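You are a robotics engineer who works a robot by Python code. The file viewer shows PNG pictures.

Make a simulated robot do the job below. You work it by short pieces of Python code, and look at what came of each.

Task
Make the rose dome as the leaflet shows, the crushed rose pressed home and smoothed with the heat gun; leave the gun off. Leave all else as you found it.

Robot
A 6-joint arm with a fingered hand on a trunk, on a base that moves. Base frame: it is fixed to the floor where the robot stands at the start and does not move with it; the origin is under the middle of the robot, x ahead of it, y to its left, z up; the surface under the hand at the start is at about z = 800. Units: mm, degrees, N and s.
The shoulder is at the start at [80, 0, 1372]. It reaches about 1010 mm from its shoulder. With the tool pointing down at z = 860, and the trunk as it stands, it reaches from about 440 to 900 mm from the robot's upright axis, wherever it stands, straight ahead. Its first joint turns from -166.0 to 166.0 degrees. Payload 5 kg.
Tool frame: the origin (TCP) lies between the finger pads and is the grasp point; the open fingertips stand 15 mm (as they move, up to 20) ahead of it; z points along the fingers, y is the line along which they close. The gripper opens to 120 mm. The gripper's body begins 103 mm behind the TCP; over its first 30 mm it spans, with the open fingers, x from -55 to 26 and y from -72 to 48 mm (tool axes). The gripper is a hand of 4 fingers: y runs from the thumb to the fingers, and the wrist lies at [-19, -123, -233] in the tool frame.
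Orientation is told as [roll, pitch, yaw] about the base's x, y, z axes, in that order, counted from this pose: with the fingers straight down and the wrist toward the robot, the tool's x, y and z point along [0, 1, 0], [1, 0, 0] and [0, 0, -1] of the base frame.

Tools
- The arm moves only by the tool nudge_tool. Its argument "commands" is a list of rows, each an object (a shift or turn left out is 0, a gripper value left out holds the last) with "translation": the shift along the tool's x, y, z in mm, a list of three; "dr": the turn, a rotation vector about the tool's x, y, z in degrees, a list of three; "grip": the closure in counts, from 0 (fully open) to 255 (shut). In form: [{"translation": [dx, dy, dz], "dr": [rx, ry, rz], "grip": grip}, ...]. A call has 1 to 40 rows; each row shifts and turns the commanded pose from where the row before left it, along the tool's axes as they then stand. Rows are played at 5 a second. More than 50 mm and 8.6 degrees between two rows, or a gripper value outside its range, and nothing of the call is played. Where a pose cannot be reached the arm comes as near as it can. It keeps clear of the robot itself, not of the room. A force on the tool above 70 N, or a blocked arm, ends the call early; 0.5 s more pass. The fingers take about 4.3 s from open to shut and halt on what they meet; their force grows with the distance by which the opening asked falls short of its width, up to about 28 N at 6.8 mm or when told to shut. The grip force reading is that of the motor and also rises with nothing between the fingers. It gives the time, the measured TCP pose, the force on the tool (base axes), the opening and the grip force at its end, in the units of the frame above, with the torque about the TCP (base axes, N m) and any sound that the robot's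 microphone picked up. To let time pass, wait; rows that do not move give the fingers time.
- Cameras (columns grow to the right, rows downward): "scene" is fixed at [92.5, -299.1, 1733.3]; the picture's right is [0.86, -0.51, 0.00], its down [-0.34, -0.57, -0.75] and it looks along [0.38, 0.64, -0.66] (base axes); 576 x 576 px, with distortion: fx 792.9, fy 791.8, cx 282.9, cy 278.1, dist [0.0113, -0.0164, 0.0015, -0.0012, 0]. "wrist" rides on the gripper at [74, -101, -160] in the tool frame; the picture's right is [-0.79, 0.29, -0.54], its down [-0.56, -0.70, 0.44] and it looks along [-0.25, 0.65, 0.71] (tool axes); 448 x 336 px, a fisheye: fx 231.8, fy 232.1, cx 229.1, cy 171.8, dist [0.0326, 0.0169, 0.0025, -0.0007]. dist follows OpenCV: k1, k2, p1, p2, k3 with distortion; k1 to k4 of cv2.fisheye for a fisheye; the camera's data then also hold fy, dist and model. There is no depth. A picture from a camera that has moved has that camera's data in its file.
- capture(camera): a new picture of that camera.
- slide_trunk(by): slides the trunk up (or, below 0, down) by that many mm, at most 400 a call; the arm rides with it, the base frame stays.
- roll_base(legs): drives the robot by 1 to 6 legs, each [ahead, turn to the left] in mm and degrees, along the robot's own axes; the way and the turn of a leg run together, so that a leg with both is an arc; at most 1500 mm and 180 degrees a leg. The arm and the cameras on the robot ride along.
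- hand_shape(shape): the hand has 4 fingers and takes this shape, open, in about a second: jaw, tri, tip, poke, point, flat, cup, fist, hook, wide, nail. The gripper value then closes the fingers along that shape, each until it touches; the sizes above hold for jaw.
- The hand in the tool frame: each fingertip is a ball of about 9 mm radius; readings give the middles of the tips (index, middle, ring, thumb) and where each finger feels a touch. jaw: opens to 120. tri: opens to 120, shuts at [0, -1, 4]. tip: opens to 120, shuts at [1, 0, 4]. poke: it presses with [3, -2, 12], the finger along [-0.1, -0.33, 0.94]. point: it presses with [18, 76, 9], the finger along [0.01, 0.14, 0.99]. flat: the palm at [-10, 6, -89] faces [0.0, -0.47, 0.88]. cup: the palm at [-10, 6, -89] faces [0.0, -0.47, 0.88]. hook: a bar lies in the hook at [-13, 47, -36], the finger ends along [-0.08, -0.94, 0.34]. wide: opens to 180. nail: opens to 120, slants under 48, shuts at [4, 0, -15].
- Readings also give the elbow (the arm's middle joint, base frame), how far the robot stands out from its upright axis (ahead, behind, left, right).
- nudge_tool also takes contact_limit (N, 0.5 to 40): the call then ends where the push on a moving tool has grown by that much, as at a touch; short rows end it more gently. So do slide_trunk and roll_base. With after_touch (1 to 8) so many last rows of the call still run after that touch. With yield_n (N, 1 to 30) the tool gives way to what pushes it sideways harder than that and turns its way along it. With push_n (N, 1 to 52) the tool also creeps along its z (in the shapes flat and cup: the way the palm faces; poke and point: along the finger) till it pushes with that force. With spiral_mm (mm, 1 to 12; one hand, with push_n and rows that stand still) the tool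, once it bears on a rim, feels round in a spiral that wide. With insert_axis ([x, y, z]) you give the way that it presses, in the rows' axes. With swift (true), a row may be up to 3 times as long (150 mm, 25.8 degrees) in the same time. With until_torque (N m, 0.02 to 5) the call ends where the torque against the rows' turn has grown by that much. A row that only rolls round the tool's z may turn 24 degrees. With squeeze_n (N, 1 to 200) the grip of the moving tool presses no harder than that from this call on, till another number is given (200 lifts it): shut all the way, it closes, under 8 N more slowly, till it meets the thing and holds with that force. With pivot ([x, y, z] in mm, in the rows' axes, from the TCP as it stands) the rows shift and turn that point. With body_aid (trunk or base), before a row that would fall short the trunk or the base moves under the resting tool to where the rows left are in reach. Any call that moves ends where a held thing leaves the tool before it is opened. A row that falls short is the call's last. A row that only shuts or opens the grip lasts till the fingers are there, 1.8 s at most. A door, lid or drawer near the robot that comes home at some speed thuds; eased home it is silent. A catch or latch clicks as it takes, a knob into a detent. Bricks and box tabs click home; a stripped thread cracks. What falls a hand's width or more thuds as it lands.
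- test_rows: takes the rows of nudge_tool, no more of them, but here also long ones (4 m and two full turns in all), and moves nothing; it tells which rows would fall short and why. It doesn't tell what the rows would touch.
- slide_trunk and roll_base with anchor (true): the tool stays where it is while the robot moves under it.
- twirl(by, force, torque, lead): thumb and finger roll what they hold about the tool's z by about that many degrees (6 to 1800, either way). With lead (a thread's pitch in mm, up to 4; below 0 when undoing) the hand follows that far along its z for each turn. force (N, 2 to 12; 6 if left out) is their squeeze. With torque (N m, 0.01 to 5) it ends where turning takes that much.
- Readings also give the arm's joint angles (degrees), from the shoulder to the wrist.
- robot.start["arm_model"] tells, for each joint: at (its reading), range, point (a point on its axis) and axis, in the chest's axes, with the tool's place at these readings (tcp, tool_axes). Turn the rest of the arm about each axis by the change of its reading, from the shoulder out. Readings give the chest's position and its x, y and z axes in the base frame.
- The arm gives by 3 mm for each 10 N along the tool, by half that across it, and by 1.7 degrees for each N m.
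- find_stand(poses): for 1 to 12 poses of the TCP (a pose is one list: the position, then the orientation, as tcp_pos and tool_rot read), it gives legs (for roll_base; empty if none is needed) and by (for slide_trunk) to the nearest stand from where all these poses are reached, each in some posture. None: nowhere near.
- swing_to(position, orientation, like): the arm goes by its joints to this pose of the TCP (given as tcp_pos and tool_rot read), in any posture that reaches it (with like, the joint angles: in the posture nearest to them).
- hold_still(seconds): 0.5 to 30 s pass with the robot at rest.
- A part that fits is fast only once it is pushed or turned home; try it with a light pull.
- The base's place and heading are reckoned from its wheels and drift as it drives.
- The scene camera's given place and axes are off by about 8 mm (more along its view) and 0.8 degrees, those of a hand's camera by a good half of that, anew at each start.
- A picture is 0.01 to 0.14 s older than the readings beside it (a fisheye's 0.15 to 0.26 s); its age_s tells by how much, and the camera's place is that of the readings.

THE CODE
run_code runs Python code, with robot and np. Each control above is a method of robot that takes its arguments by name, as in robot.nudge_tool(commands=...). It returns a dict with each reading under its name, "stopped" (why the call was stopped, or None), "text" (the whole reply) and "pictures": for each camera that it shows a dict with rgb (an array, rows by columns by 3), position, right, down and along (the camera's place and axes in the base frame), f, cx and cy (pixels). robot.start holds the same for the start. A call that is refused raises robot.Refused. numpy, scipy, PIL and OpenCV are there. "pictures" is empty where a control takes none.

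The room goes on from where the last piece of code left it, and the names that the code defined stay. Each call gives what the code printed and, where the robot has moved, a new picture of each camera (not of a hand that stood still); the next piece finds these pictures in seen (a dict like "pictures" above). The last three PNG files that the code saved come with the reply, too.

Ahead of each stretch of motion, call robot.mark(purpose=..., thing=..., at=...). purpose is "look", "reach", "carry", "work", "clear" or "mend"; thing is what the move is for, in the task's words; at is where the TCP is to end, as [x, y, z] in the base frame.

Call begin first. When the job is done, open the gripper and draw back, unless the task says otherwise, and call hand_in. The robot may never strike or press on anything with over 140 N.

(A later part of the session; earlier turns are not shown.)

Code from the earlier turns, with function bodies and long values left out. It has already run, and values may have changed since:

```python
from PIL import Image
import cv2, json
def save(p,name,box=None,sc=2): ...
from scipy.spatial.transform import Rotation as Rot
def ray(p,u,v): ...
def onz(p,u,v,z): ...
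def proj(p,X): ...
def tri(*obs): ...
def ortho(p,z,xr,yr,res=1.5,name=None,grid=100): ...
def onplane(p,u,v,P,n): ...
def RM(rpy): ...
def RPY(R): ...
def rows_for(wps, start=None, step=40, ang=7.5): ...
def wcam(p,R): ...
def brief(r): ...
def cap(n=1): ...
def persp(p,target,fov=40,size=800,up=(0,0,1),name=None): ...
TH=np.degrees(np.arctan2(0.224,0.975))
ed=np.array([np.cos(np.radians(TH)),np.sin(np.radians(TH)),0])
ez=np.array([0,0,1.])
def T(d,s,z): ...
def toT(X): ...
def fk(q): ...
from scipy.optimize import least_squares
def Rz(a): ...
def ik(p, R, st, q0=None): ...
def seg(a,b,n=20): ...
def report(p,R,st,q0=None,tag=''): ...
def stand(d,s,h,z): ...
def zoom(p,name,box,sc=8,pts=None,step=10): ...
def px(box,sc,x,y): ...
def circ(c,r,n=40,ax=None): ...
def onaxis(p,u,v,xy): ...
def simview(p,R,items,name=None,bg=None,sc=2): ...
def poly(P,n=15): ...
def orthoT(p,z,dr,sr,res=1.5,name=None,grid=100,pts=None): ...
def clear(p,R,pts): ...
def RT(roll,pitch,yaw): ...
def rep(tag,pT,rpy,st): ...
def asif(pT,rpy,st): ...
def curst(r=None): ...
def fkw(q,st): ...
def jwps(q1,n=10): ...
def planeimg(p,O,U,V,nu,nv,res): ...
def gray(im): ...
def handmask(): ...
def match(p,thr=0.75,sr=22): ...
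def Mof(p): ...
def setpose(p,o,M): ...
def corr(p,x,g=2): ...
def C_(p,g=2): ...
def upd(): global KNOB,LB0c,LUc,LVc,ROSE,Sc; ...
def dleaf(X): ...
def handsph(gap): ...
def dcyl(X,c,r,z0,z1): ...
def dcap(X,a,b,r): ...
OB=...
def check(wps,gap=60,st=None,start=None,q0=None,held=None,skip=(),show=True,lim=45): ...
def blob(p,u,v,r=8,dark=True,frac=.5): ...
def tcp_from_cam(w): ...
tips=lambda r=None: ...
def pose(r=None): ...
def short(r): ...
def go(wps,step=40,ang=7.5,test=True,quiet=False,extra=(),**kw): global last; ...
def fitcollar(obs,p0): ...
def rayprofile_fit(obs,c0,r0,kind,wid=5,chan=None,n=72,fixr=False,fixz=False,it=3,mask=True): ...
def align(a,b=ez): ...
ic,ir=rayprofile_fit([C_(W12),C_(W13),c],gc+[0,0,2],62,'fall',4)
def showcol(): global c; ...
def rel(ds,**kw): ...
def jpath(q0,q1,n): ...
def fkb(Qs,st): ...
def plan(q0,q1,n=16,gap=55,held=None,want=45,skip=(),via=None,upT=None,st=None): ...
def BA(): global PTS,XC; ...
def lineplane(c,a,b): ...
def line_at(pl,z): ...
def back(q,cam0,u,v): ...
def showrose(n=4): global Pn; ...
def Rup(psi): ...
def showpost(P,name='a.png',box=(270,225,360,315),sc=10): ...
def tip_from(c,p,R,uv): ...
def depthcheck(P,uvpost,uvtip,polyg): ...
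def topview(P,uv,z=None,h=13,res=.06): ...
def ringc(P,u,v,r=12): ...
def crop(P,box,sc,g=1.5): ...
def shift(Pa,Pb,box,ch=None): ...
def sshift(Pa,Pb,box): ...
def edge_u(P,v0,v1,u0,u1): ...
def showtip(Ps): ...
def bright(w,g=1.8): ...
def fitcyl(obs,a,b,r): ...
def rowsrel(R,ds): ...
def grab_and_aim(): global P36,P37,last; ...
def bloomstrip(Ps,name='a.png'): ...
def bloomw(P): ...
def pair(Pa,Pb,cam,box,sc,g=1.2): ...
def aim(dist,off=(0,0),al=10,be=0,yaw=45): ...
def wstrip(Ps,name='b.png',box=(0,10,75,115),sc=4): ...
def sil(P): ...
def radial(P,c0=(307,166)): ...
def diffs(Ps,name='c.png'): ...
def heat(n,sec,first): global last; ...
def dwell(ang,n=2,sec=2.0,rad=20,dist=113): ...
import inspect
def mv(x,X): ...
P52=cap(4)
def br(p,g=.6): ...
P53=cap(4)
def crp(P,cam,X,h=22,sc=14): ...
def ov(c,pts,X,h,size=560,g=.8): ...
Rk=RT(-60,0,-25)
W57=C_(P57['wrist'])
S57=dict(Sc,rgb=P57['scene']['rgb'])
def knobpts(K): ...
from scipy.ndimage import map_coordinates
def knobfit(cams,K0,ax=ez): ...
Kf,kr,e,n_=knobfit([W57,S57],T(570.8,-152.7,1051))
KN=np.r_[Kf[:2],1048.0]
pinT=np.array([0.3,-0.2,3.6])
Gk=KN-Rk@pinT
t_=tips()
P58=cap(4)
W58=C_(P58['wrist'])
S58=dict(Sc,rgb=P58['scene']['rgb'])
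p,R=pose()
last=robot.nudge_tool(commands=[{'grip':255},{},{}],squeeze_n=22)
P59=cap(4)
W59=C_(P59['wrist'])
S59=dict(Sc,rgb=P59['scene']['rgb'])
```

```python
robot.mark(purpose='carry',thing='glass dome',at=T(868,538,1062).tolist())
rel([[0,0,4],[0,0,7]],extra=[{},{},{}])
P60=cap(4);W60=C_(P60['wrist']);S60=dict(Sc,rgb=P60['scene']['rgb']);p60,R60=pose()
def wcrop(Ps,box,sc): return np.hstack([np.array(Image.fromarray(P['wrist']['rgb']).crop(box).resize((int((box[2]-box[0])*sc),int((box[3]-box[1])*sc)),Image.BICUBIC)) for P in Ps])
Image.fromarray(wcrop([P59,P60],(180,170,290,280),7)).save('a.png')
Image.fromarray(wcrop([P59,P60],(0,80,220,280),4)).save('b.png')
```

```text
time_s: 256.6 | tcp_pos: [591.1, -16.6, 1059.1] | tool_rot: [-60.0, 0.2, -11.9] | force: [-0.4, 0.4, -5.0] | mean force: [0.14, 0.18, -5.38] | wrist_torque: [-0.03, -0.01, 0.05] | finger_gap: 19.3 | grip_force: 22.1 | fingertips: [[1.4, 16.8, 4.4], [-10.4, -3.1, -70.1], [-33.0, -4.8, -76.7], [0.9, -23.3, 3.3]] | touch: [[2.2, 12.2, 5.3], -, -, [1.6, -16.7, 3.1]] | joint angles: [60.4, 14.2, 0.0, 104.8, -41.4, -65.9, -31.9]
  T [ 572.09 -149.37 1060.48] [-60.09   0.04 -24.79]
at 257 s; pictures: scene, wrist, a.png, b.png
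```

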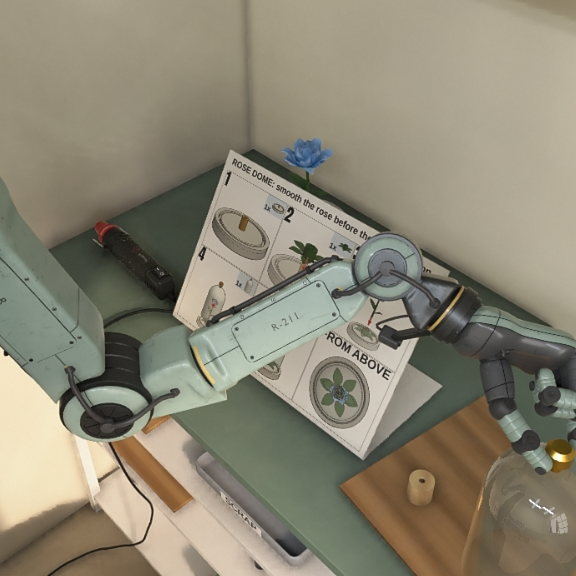

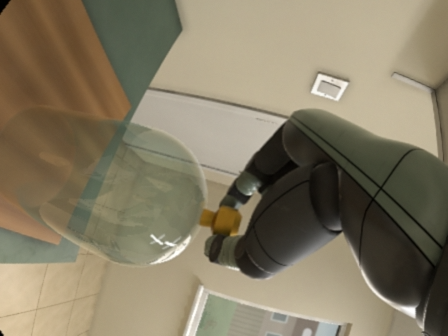

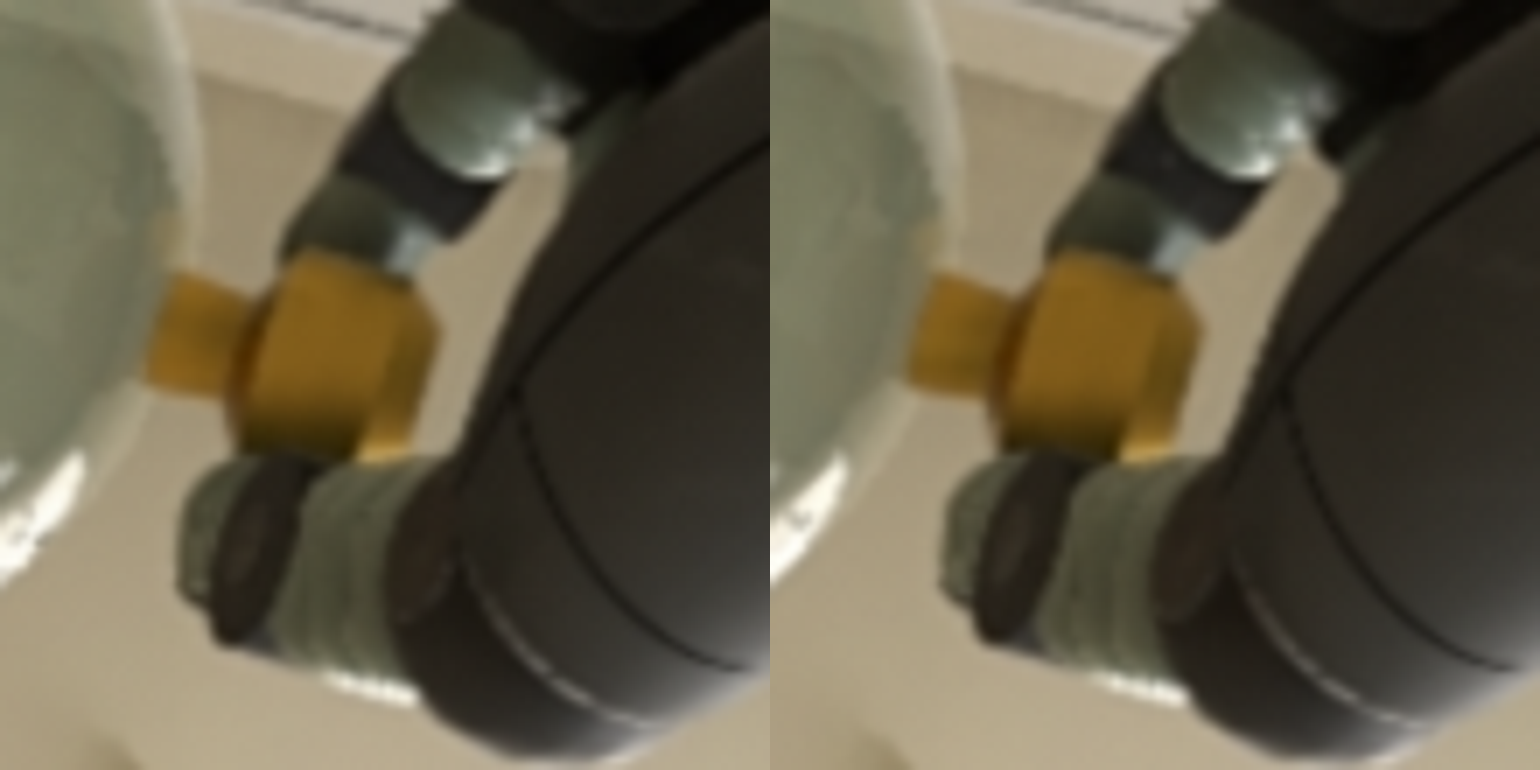

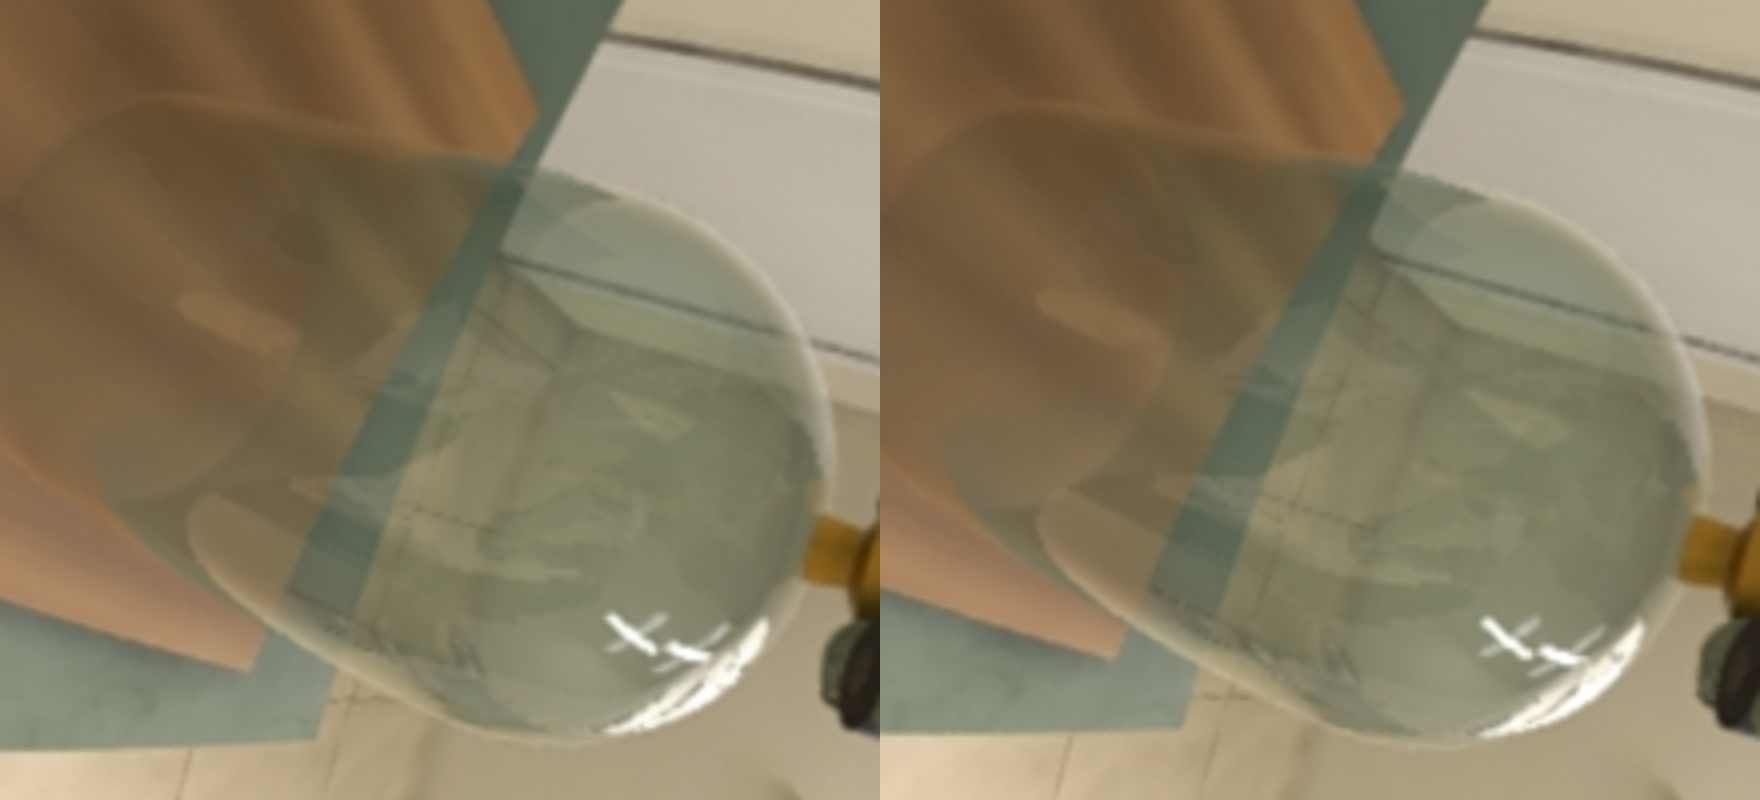

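```python
last=robot.hold_still(seconds=1.5);short(last)
P61=cap(4);W61=C_(P61['wrist']);S61=dict(Sc,rgb=P61['scene']['rgb']);p61,R61=pose()
Image.fromarray(wcrop([P60,P61],(180,170,290,280),7)).save('a.png')
Image.fromarray(wcrop([P60,P61],(0,80,220,280),4)).save('b.png')
def kshift(Pa,Pb,box=(198,203,246,234)):
    f=lambda P:(lambda a:((a[...,0]-a[...,2])/(a.sum(2)+20)).astype(np.float32))(P['wrist']['rgb'].astype(float))
    A=f(Pa)[box[1]:box[3],box[0]:box[2]];B=f(Pb);w=np.array([[1,0,box[0]],[0,1,box[1]]],np.float32)
    cc,w=cv2.findTransformECC(A,B,w,cv2.MOTION_EUCLIDEAN,(3,200,1e-6),None,3);c=np.array([(box[2]-box[0])*.62,(box[3]-box[1])*.6,1])
    return (w@c-c[:2]-box[:2]).round(2),round(float(np.degrees(np.arcsin(w[1,0]))),2),round(cc,3)
print(kshift(P59,P60),kshift(P60,P61))
```

```text
time_s: 258.1 | tcp_pos: [591.2, -16.6, 1059.1] | tool_rot: [-60.0, 0.2, -11.9] | force: [0.0, 0.7, -4.7] | mean force: [-0.18, 0.14, -5.46] | wrist_torque: [0.0, -0.03, 0.02] | finger_gap: 19.3 | grip_force: 21.9 | fingertips: [[1.4, 16.8, 4.4], [-10.4, -3.1, -70.1], [-33.0, -4.8, -76.7], [0.9, -23.3, 3.3]] | touch: [[2.2, 12.1, 5.1], -, -, [1.0, -17.5, 3.0]] | joint angles: [60.4, 14.2, 0.0, 104.8, -41.4, -65.9, -31.9]
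  T [ 572.25 -149.41 1060.45] [-60.08   0.05 -24.8 ]
(array([-1.15, -0.31]), -0.54, 0.999) (array([ 0.02, -0.06]), -0.09, 0.999)
at 258 s; pictures: scene, wrist, a.png, b.png
```

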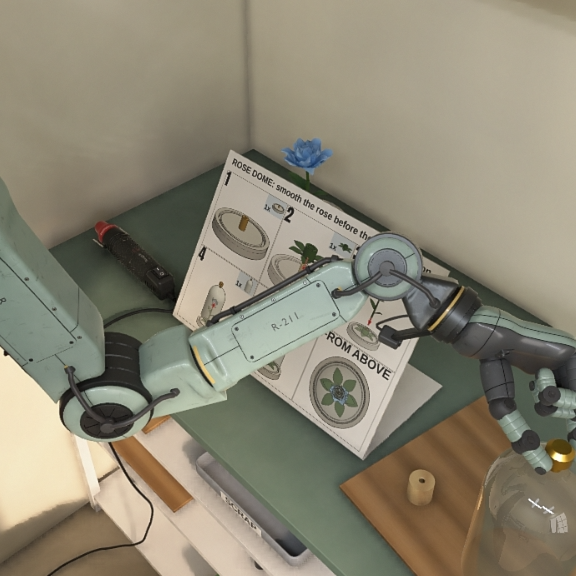

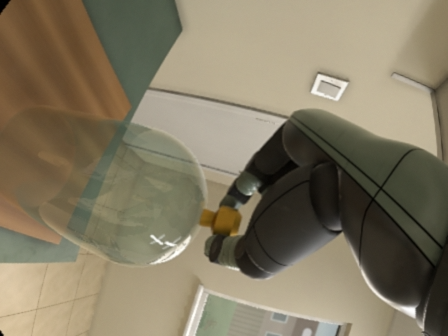

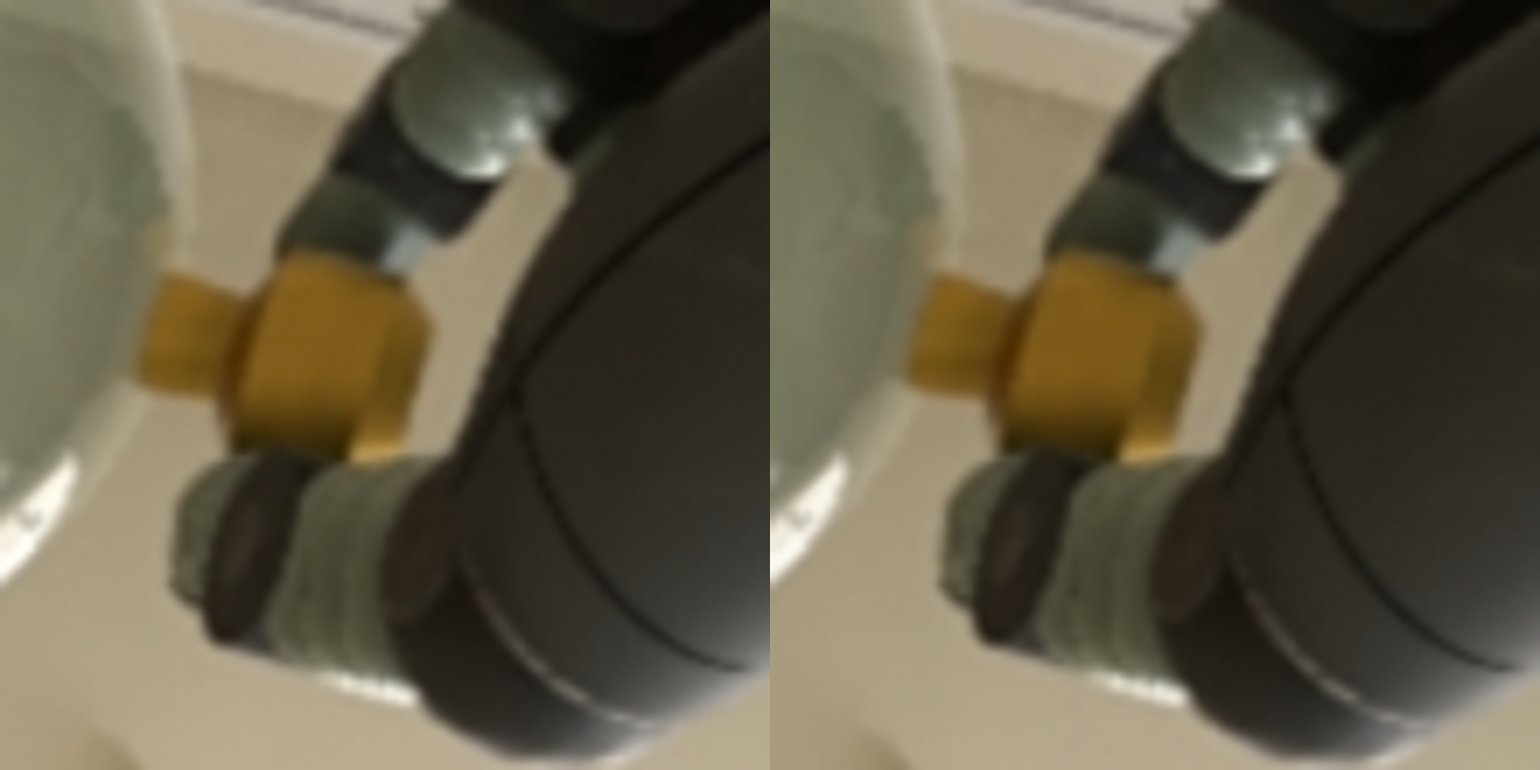

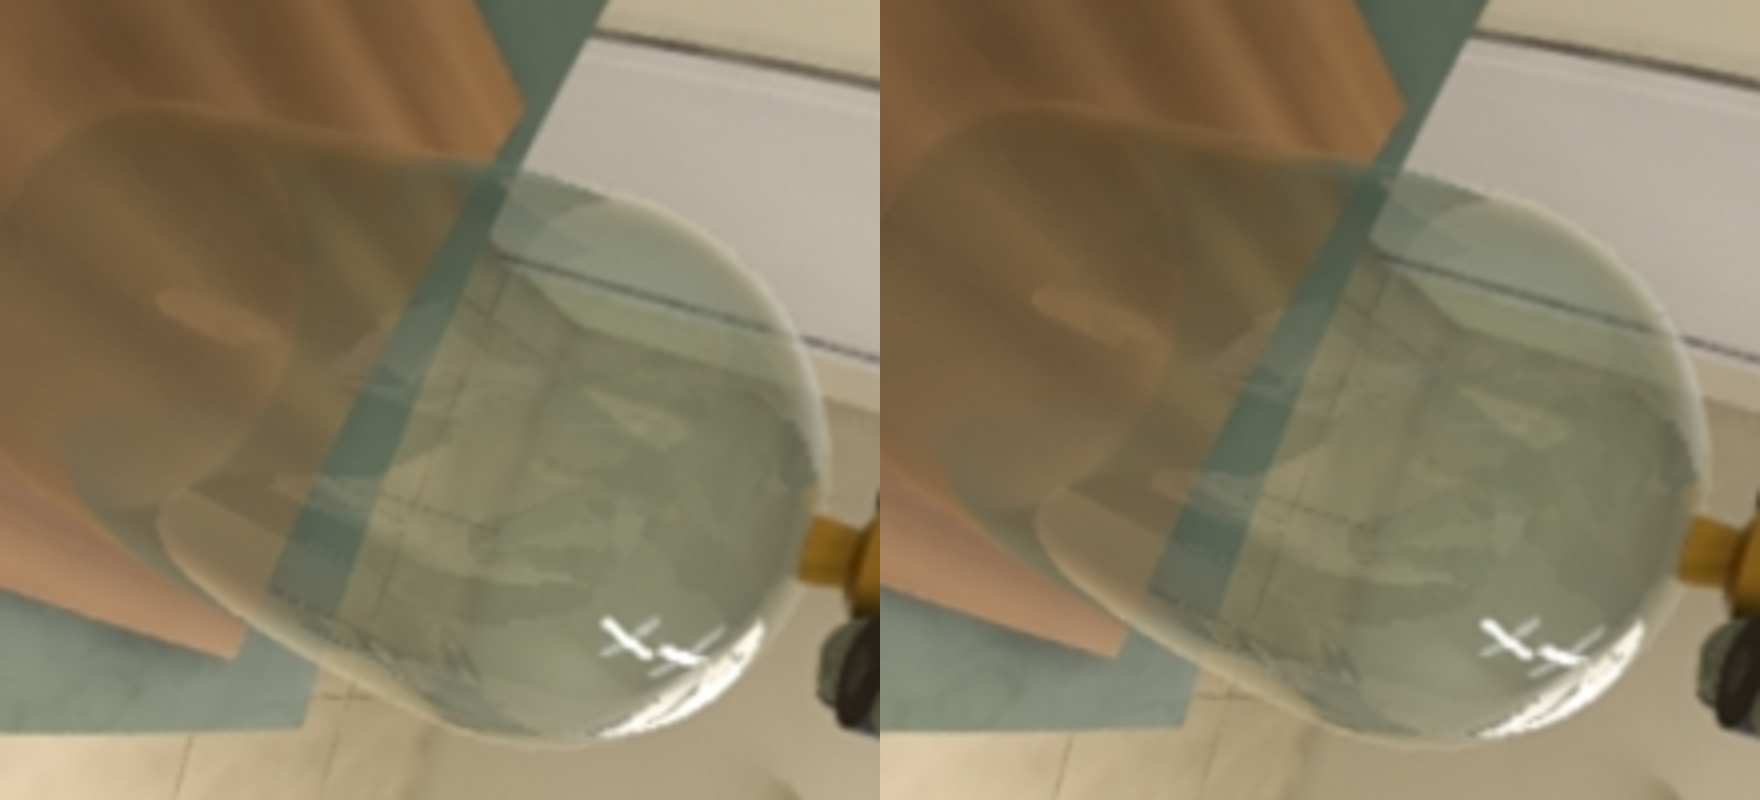

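```python
p,R=pose();st=curst()
K_,kr,e,n_=knobfit([S61],Kf+T(-1.5,1,10));print(toT(K_),kr,e,n_)
dnT=R.T@(-ez);knT=np.array([-1.8,-2.6,3.2])
heldD=np.array([np.r_[knT+dnT*h,66] for h in(86,120,155,190,225)]+[np.r_[knT+dnT*246+R.T@np.array([np.cos(a),np.sin(a),0])*62,5] for a in np.linspace(0,2*np.pi,12,endpoint=False)])
OB_dome=OB.pop('dome',None)
OB['holder']=lambda X:dcyl(X,T(571,7,800),16,800,843)
from scipy.special import comb
def bez(C,t):
    n=len(C)-1;return sum(comb(n,i)*((1-t)**(n-i)*t**i)[:,None]*np.array(C[i]) for i in range(n+1))
YP=38;Rput2=RT(-60,0,YP)
End=np.r_[ic[:2],1271]-Rput2@knT
C=[p,p+T(25,0,130),T(900,-150,1230),T(878,180,1270),End]
t=np.linspace(0,1,400);B_=bez(C,t);L=np.r_[0,np.cumsum(np.linalg.norm(np.diff(B_,axis=0),axis=1))];print(L[-1])
n=39;k=np.arange(n)+.5;v=np.minimum(1,np.minimum(k,n-k)/9);v=v*v*(3-2*v)+.04;u=np.cumsum(v)/v.sum()
Pw=np.stack([np.interp(u*L[-1],L,B_[:,i]) for i in range(3)],1)
y0=(RPY(R)-[0,0,TH])[2]
wD=[(Pw[i],RT(-60,0,y0+(YP-y0)*(1-(1-u[i])**1.3))) for i in range(n)]
check(wD[2::3],gap=24,held=heldD,lim=75)
rows=rows_for(wD);print(len(rows),max(np.linalg.norm(r['translation']) for r in rows),robot.test_rows(commands=rows)['text'])
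print(toT(onaxis(S61,307,139,ic[:2])),toT(onaxis(S61,307,148,ic[:2])))
```

```text
[ 530.52 -162.84 1108.43] 13.51953061969191 0.5242719536198062 [27]
907.5500162904652
[ 575. -149. 1071.] q [ 61.  15. 106. -40. -66. -34.] err 0 {'table': (-23, 'held')}
[ 599. -148. 1111.] q [ 60.  18. 108. -35. -69. -40.] err 0 {'table': (-3, 'held')}
[ 663. -133. 1159.] q [ 57.  25. 107. -31. -71. -46.] err 0 {'table': (29, 'held')}
[ 735.  -93. 1195.] q [ 52.  31. 103. -28. -73. -49.] err 0 {'table': (74, 'held')}
[ 792.  -30. 1220.] q [ 46.  35. 101. -27. -74. -51.] err 0 {'shelf': (52, 'fore')}
[ 832.   48. 1238.] q [ 39.  36. 102. -27. -76. -52.] err 0 {'leaflet': (72, 'held'), 'shelf': (28, 'fore')}
[ 855.  134. 1250.] q [ 32.  37. 103. -27. -78. -52.] err 0 {'leaflet': (71, 'held'), 'shelf': (15, 'fore'), 'wallB': (55, 'held')}
[ 867.  223. 1259.] q [ 24.  38. 104. -28. -80. -52.] err 0 {'shelf': (11, 'fore'), 'wallB': (42, 'held')}
[ 872.  312. 1265.] q [ 16.  38. 104. -30. -81. -51.] err 0 {'shelf': (12, 'fore'), 'wallB': (38, 'held')}
[ 872.  402. 1268.] q [  8.  40. 101. -33. -81. -49.] err 0 {'shelf': (15, 'fore'), 'wallB': (37, 'held'), 'bloom': (38, 'held')}
[ 871.  483. 1271.] q [  2.  42.  97. -36. -80. -46.] err 0 {'shelf': (20, 'fore'), 'wallB': (37, 'held'), 'bloom': (-17, 'held')}
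[ 870.  530. 1271.] q [ -2.  44.  93. -38. -80. -44.] err 0 {'shelf': (25, 'flange'), 'wallB': (39, 'held'), 'bloom': (-18, 'held')}
[ 869.  541. 1271.] q [ -3.  44.  92. -38. -80. -43.] err 0 {'shelf': (25, 'flange'), 'wallB': (39, 'held'), 'bloom': (-18, 'held')}
39 29.906420812236977 every row is in reach
fingertips at the last pose, as now bent (base frame): [[745.0, 732.0, 1266.0], [688.0, 754.0, 1316.0], [690.0, 749.0, 1338.0], [718.0, 701.0, 1268.0]]
[ 868.81  537.45 1002.81] [868.96 537.3  984.29]
at 258 s; pictures: scene, wrist
```

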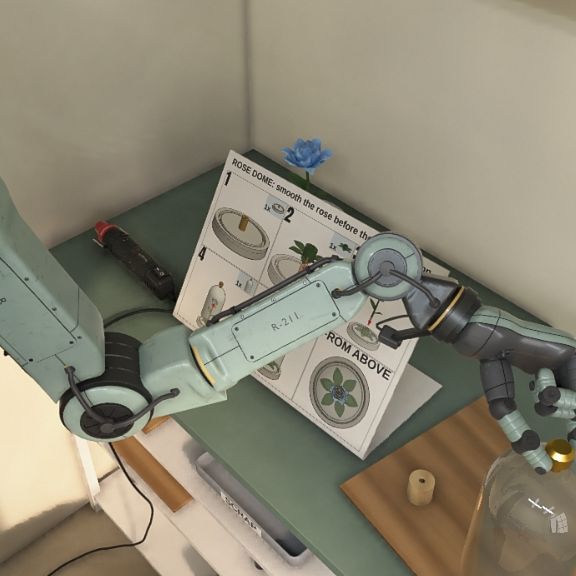

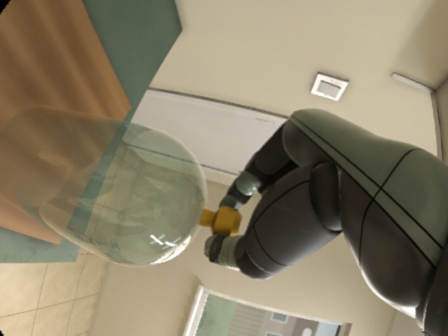

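```python
for Pq in(P52,P53):
    c=C_(Pq['wrist']);a=c['rgb'].astype(int);m=(a[...,2]-a[...,0]>15);m[:,:330]=0;m[130:]=0
    X=np.array([onaxis(c,u_,v_,ic[:2]) for v_,u_ in zip(*np.nonzero(m))]);print('bloom z',X[:,2].min().round(),X[:,2].max().round(),'r',np.linalg.norm(X[:,:2]-ic[:2],axis=1).max().round(),toT(c['position']).round())
for uv in[(380,92),(420,108)]: print('bracket',toT(onplane(W57,*uv,T(980,0,0),ed)).round())
End=np.r_[ic[:2],1262]-Rput2@knT
from scipy.interpolate import CubicSpline
Kp=np.array([p,p+T(14,2,45),T(680,-115,1150),T(800,-10,1170),T(846,150,1195),T(858,290,1238),T(864,410,1260),End])
ch=np.r_[0,np.cumsum(np.linalg.norm(np.diff(Kp,axis=0),axis=1))];B_=CubicSpline(ch,Kp,bc_type='natural')(np.linspace(0,ch[-1],400))
L=np.r_[0,np.cumsum(np.linalg.norm(np.diff(B_,axis=0),axis=1))];print(L[-1])
Pw=np.stack([np.interp(u*L[-1],L,B_[:,i]) for i in range(3)],1)
wD=[(Pw[i],RT(-60,0,y0+(YP-y0)*(1-(1-u[i])**1.6))) for i in range(n)]
heldD=np.array([np.r_[knT+dnT*h,66] for h in(86,120,150,180)]+[np.r_[knT+dnT*h+R.T@np.array([np.cos(a),np.sin(a),0])*63,3] for a in np.linspace(0,2*np.pi,16,endpoint=False) for h in(215,244)])
check(wD[2::2],gap=24,held=heldD,lim=75)
rows=rows_for(wD);print(len(rows),max(np.linalg.norm(r['translation']) for r in rows),robot.test_rows(commands=rows)['text'])
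```

```text
bloom z 951.0 994.0 r 42.0 [478. 748. 999.]
bloom z 953.0 995.0 r 41.0 [479. 751. 986.]
bracket [ 980. -289. 1313.]
bracket [ 980. -290. 1430.]
893.062516724813
[ 574. -149. 1071.] q [ 61.  14. 106. -40. -66. -34.] err 0 {'table': (21, 'held')}
[ 582. -148. 1096.] q [ 61.  16. 109. -36. -68. -39.] err 0 {'table': (34, 'held')}
[ 610. -141. 1128.] q [ 60.  19. 111. -32. -70. -45.] err 0 {'table': (62, 'held')}
[ 660. -124. 1146.] q [ 57.  22. 108. -29. -70. -48.] err 0 {}
[ 712.  -98. 1156.] q [ 54.  25. 105. -26. -69. -49.] err 0 {}
[ 758.  -62. 1163.] q [ 50.  28. 102. -25. -68. -50.] err 0 {}
[ 796.  -17. 1169.] q [ 46.  29. 101. -24. -68. -51.] err 0 {}
[ 821.   35. 1175.] q [ 42.  30. 102. -23. -68. -52.] err 0 {'leaflet': (69, 'held')}
[ 836.   92. 1183.] q [ 37.  30. 103. -23. -70. -53.] err 0 {'leaflet': (63, 'held'), 'wallB': (74, 'held')}
[ 846.  148. 1195.] q [ 32.  30. 105. -23. -72. -53.] err 0 {'leaflet': (67, 'held'), 'shelf': (73, 'fore'), 'wallB': (64, 'held')}
[ 852.  205. 1211.] q [ 27.  31. 107. -24. -75. -53.] err 0 {'shelf': (61, 'fore'), 'wallB': (58, 'held')}
[ 856.  260. 1229.] q [ 22.  33. 108. -25. -77. -54.] err 0 {'shelf': (49, 'fore'), 'wallB': (53, 'held')}
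[ 859.  317. 1245.] q [ 17.  34. 107. -27. -79. -53.] err 0 {'shelf': (40, 'fore'), 'wallB': (50, 'held')}
[ 862.  375. 1256.] q [ 11.  37. 106. -29. -81. -52.] err 0 {'shelf': (35, 'fore'), 'wallB': (47, 'held'), 'bloom': (57, 'held')}
[ 865.  433. 1262.] q [  6.  39. 102. -32. -81. -50.] err 0 {'shelf': (33, 'fore'), 'wallB': (44, 'held'), 'bloom': (17, 'held')}
[ 867.  484. 1263.] q [  2.  41.  98. -35. -80. -47.] err 0 {'shelf': (32, 'fore'), 'wallB': (42, 'held'), 'bloom': (17, 'held')}
[ 868.  520. 1262.] q [ -1.  42.  95. -37. -79. -44.] err 0 {'shelf': (32, 'fore'), 'wallB': (40, 'held'), 'bloom': (18, 'held')}
[ 869.  537. 1262.] q [ -3.  43.  93. -38. -79. -43.] err 0 {'shelf': (32, 'fore'), 'wallB': (40, 'held'), 'bloom': (18, 'held')}
[ 869.  541. 1262.] q [ -3.  44.  92. -39. -79. -42.] err 0 {'shelf': (32, 'fore'), 'wallB': (39, 'held'), 'bloom': (18, 'held')}
39 29.42885648925123 every row is in reach
fingertips at the last pose, as now bent (base frame): [[745.0, 732.0, 1258.0], [687.0, 753.0, 1307.0], [690.0, 749.0, 1329.0], [718.0, 701.0, 1259.0]]
at 258 s; pictures: scene, wrist
```

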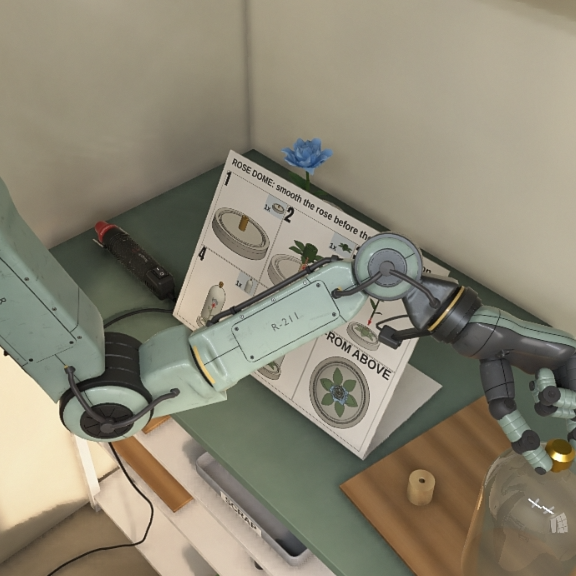

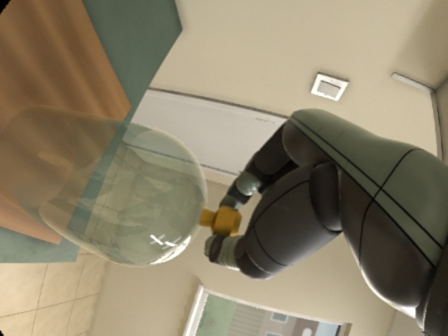

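```python
robot.mark(purpose='carry',thing='glass dome',at=T(869,541,1062).tolist())
go(wD,extra=[{}])
P62=cap(4);W62=C_(P62['wrist']);S62=dict(Sc,rgb=P62['scene']['rgb']);p62,R62=pose()
print(kshift(P61,P62))
Kc=p62+R62@knT
zoom(S62,'a.png',(230,0,390,230),sc=5,pts=circ(Kc-[0,0,246],65),step=20)
zoom(W62,'b.png',(0,60,260,290),sc=4.5,pts=circ(Kc-[0,0,246],65),step=20)
```

```text
time_s: 266.8 | tcp_pos: [732.0, 720.9, 1262.6] | tool_rot: [-59.7, 0.0, 50.6] | force: [0.2, 0.3, -5.6] | wrist_torque: [0.01, -0.02, 0.03] | finger_gap: 19.3 | grip_force: 21.9 | fingertips: [[1.4, 16.8, 4.4], [-10.4, -3.1, -70.1], [-33.0, -4.8, -76.7], [0.9, -23.3, 3.3]] | touch: [[2.3, 12.4, 4.8], -, -, [1.5, -17.3, 2.5]] | joint angles: [-2.6, 44.2, 0.0, 91.2, -38.1, -78.6, -42.3]
  T [ 873.35  538.47 1263.83] [-59.8   -0.2   37.81]
(array([ 0.17, -0.15]), -0.84, 0.991)
at 267 s; pictures: scene, wrist, a.png, b.png
```

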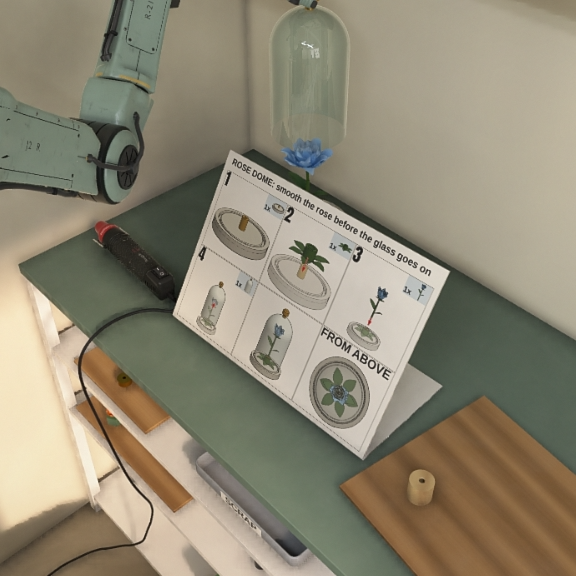

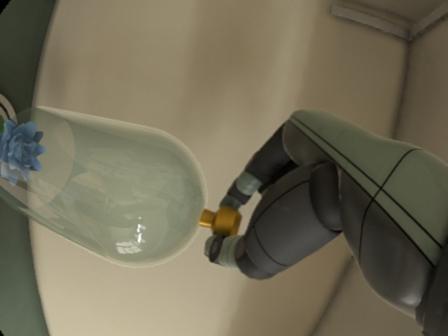

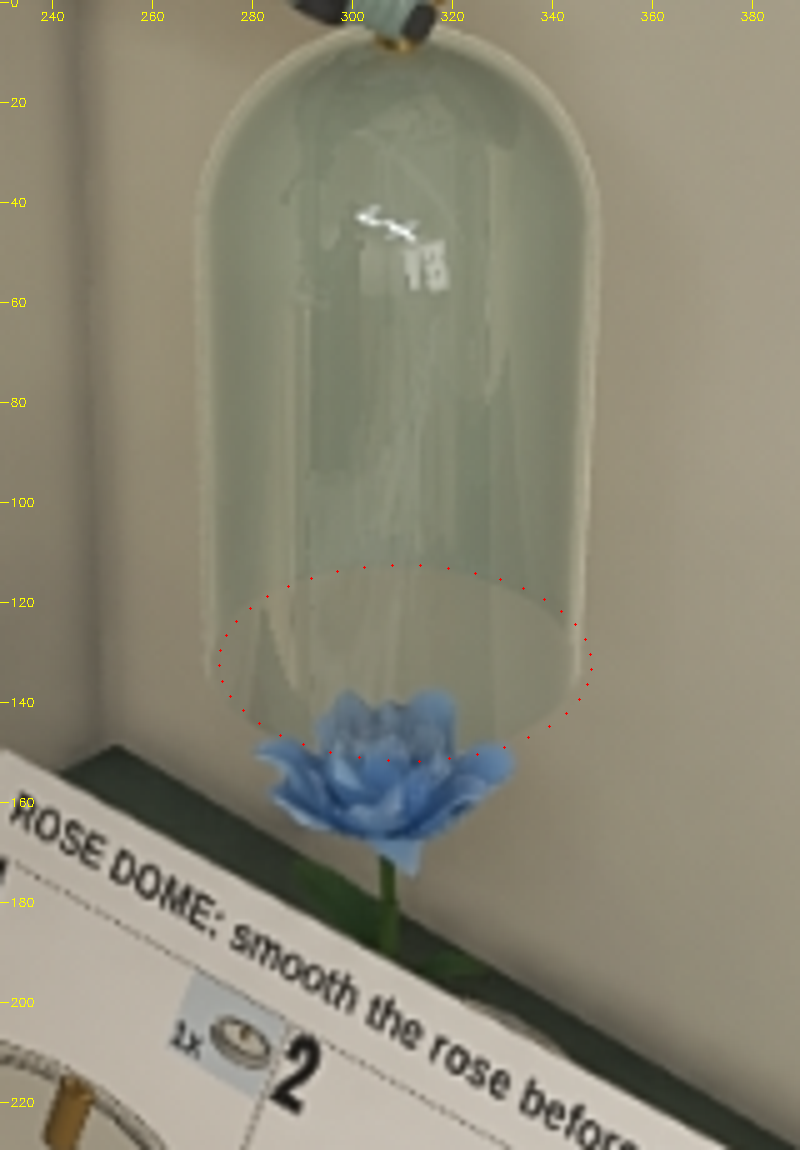

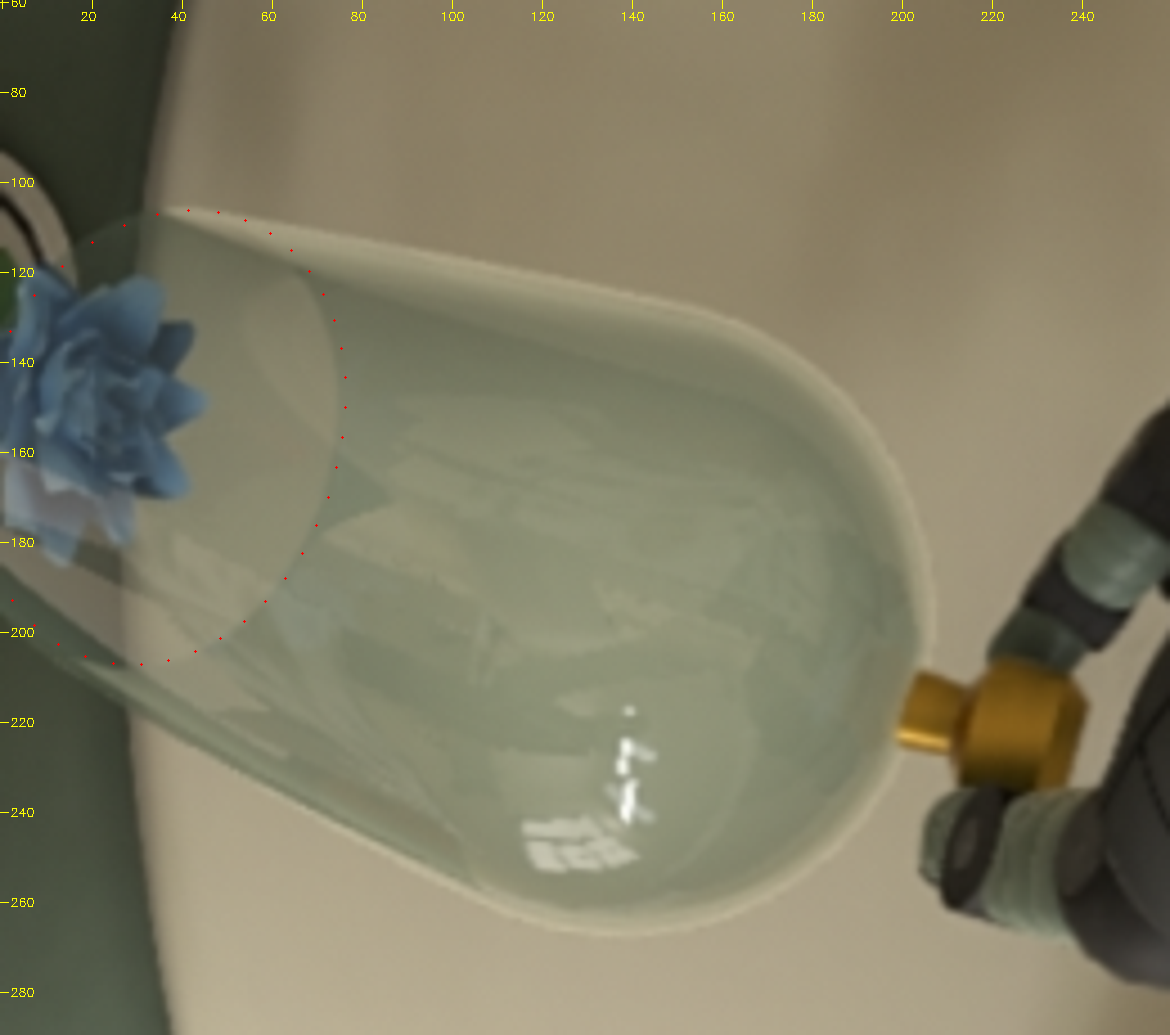

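```python
def domefit(cams,C0,a0,r0=65.,fixr=False,wid=4,it=3,LEN=160,extra=None,show=None):
    x=np.r_[C0,a0[:2]/-a0[2],r0]
    def un(x): a=np.r_[x[3:5],-1];return x[:3],a/np.linalg.norm(a),(r0 if fixr else x[5])
    for _ in range(it):
        C,a,r=un(x);O=[];D=[];UV=[];who=[]
        for ci,c in enumerate(cams):
            img=c['rgb'].astype(float);o=np.array(c['position'],float);w=o-C;wp=w-(w@a)*a;Lw=np.linalg.norm(wp);e1=wp/Lw;e2=np.cross(a,e1);ca=r/Lw;sa=np.sqrt(1-ca*ca)
            cand=[(C+a*h,e1*ca+e2*sa*sg) for sg in(1,-1) for h in np.linspace(0,LEN-6,30)]
            Ls=np.linalg.norm(w);f1=w/Ls;f3=np.cross(f1,e2);cb=r/Ls
            for ph in np.linspace(0,2*np.pi,80,endpoint=False):
                nn=f1*cb+np.sqrt(1-cb*cb)*(np.cos(ph)*e2+np.sin(ph)*f3)
                if -.85<nn@a<0:cand.append((C,nn))
            for Q,nn in cand:
                u0=proj(c,Q+nn*r)[0];d=proj(c,Q+nn*(r+1))[0]-u0;d/=np.linalg.norm(d)
                t=np.linspace(-wid,wid,65);P=u0+t[:,None]*d
                if P.min()<1 or P[:,0].max()>img.shape[1]-2 or P[:,1].max()>img.shape[0]-2: continue
                if 'mask' in c and c['mask'][P[:,1].astype(int),P[:,0].astype(int)].any(): continue
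                v=np.stack([map_coordinates(img[...,k],[P[:,1],P[:,0]],order=1) for k in range(3)],1)
                from scipy.ndimage import gaussian_filter1d
                g=np.linalg.norm(gaussian_filter1d(v,4,axis=0,order=1,mode='nearest'),axis=1)*32/wid
                pk=[i for i in range(2,63) if g[i]>=g[i-1] and g[i]>g[i+1] and g[i]>max(5,.45*g.max())]
                if not pk: continue
                i=pk[-1];oo,dd=ray(c,*P[i]);O.append(oo);D.append(dd);UV.append(P[i]);who.append(ci)
        O=np.array(O);D=np.array(D)
        def f(x):
            C,a,r=un(x);w=C-O;b=D@a;h=np.maximum(0,(b*(w*D).sum(1)-w@a)/(1-b*b));Q=w+h[:,None]*a
            res=np.linalg.norm(Q-(Q*D).sum(1)[:,None]*D,axis=1)-r
            return res if extra is None else np.r_[res,extra(C,a)]
        s_=least_squares(f,x,loss='cauchy',f_scale=.4,x_scale=[1,1,1,.005,.005,1]);x=s_.x;wid=max(2.2,wid-1)
    C,a,r=un(x);who=np.array(who)
    print('sphere',toT(C),'r %.2f'%r,'tilt deg',np.degrees(toT(a)[:2]),'rim',toT(C+a*LEN),'knob',toT(C-a*86),[(int((who==i).sum()),round(float(np.median(np.abs(s_.fun[:len(who)][who==i]))),2)) for i in range(len(cams))])
    return C,a,r
print('base',toT(ic))
Cs,aD,rD=domefit([W62,S62],Kc-[0,0,86],-ez)
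domefit([W62],Cs,aD,rD,fixr=True)
domefit([W57,S57],Kf-[0,0,86],-ez)
domefit([W58,S58],Kf-[0,0,86],-ez)
domefit([W61,S61],Kf-[0,0,76],-ez);
```

```text
base [869.52 536.75 824.65]
sphere [ 868.91  535.88 1176.59] r 65.64 tilt deg [-0.53 -0.62] rim [ 867.42  534.15 1016.6 ] knob [ 869.71  536.81 1262.58] [(90, 0.3), (90, 0.31)]
sphere [ 869.07  535.87 1178.08] r 65.64 tilt deg [-0.45 -0.65] rim [ 867.81  534.05 1018.09] knob [ 869.75  536.85 1264.07] [(90, 0.19)]
sphere [ 571.23 -154.01  961.89] r 67.13 tilt deg [0.33 0.38] rim [ 572.15 -152.96  801.9 ] knob [ 570.73 -154.58 1047.89] [(81, 0.43), (51, 0.33)]
sphere [ 571.52 -151.6   963.35] r 65.18 tilt deg [-0.3  0. ] rim [ 570.7  -151.58  803.36] knob [ 571.97 -151.6  1049.35] [(79, 0.51), (46, 0.28)]
sphere [ 566.74 -151.14  971.96] r 66.03 tilt deg [0.57 0.6 ] rim [ 568.34 -149.46  811.98] knob [ 565.88 -152.04 1057.95] [(81, 0.43), (46, 0.4)]
at 267 s; pictures: none, as the robot has not moved
```

```python
p,R=pose();Kc=Cs-aD*86;knT=R.T@(Kc-p);print(knT)
Rn=align(aD,-ez)@R
Kt=np.r_[ic[:2],Kc[2]-174]
n=15;k=np.arange(n)+.5;v=np.minimum(1,np.minimum(k,n-k)/4);v=v*v*(3-2*v)+.08;u=np.cumsum(v)/v.sum()
rv=Rot.from_matrix(R.T@Rn).as_rotvec();w=[]
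for ui in u:
    Ri=R@Rot.from_rotvec(rv*ui).as_matrix();w.append((Kc+(Kt-Kc)*ui-Ri@knT,Ri))
go(w,extra=[{},{},{}])
P63=cap(6);W63=C_(P63['wrist']);S63=dict(Sc,rgb=P63['scene']['rgb']);p63,R63=pose()
print(kshift(P62,P63))
Kc=p63+R63@knT
zoom(S63,'a.png',(240,70,380,230),sc=6,step=20)
zoom(W63,'b.png',(0,80,130,240),sc=7,step=20)
```

```text
[ 1.53 -3.9  -0.17]
time_s: 270.5 | tcp_pos: [730.6, 719.6, 1086.4] | tool_rot: [-59.6, -0.5, 50.6] | force: [-0.2, 0.4, -5.4] | mean force: [0.21, 0.08, -5.16] | wrist_torque: [0.0, 0.01, 0.02] | finger_gap: 19.3 | grip_force: 21.9 | fingertips: [[1.4, 16.8, 4.4], [-10.4, -3.1, -70.1], [-33.0, -4.8, -76.7], [0.9, -23.3, 3.3]] | touch: [[1.7, 11.9, 5.2], -, -, [1.4, -17.3, 2.9]] | joint angles: [-2.6, 31.9, 0.0, 81.4, -43.5, -61.6, -26.6]
  T [ 871.82  538.46 1087.43] [-59.6   -0.72  37.75]
(array([-0.09, -0.02]), -0.4, 0.999)
at 271 s; pictures: scene, wrist, a.png, b.png
```

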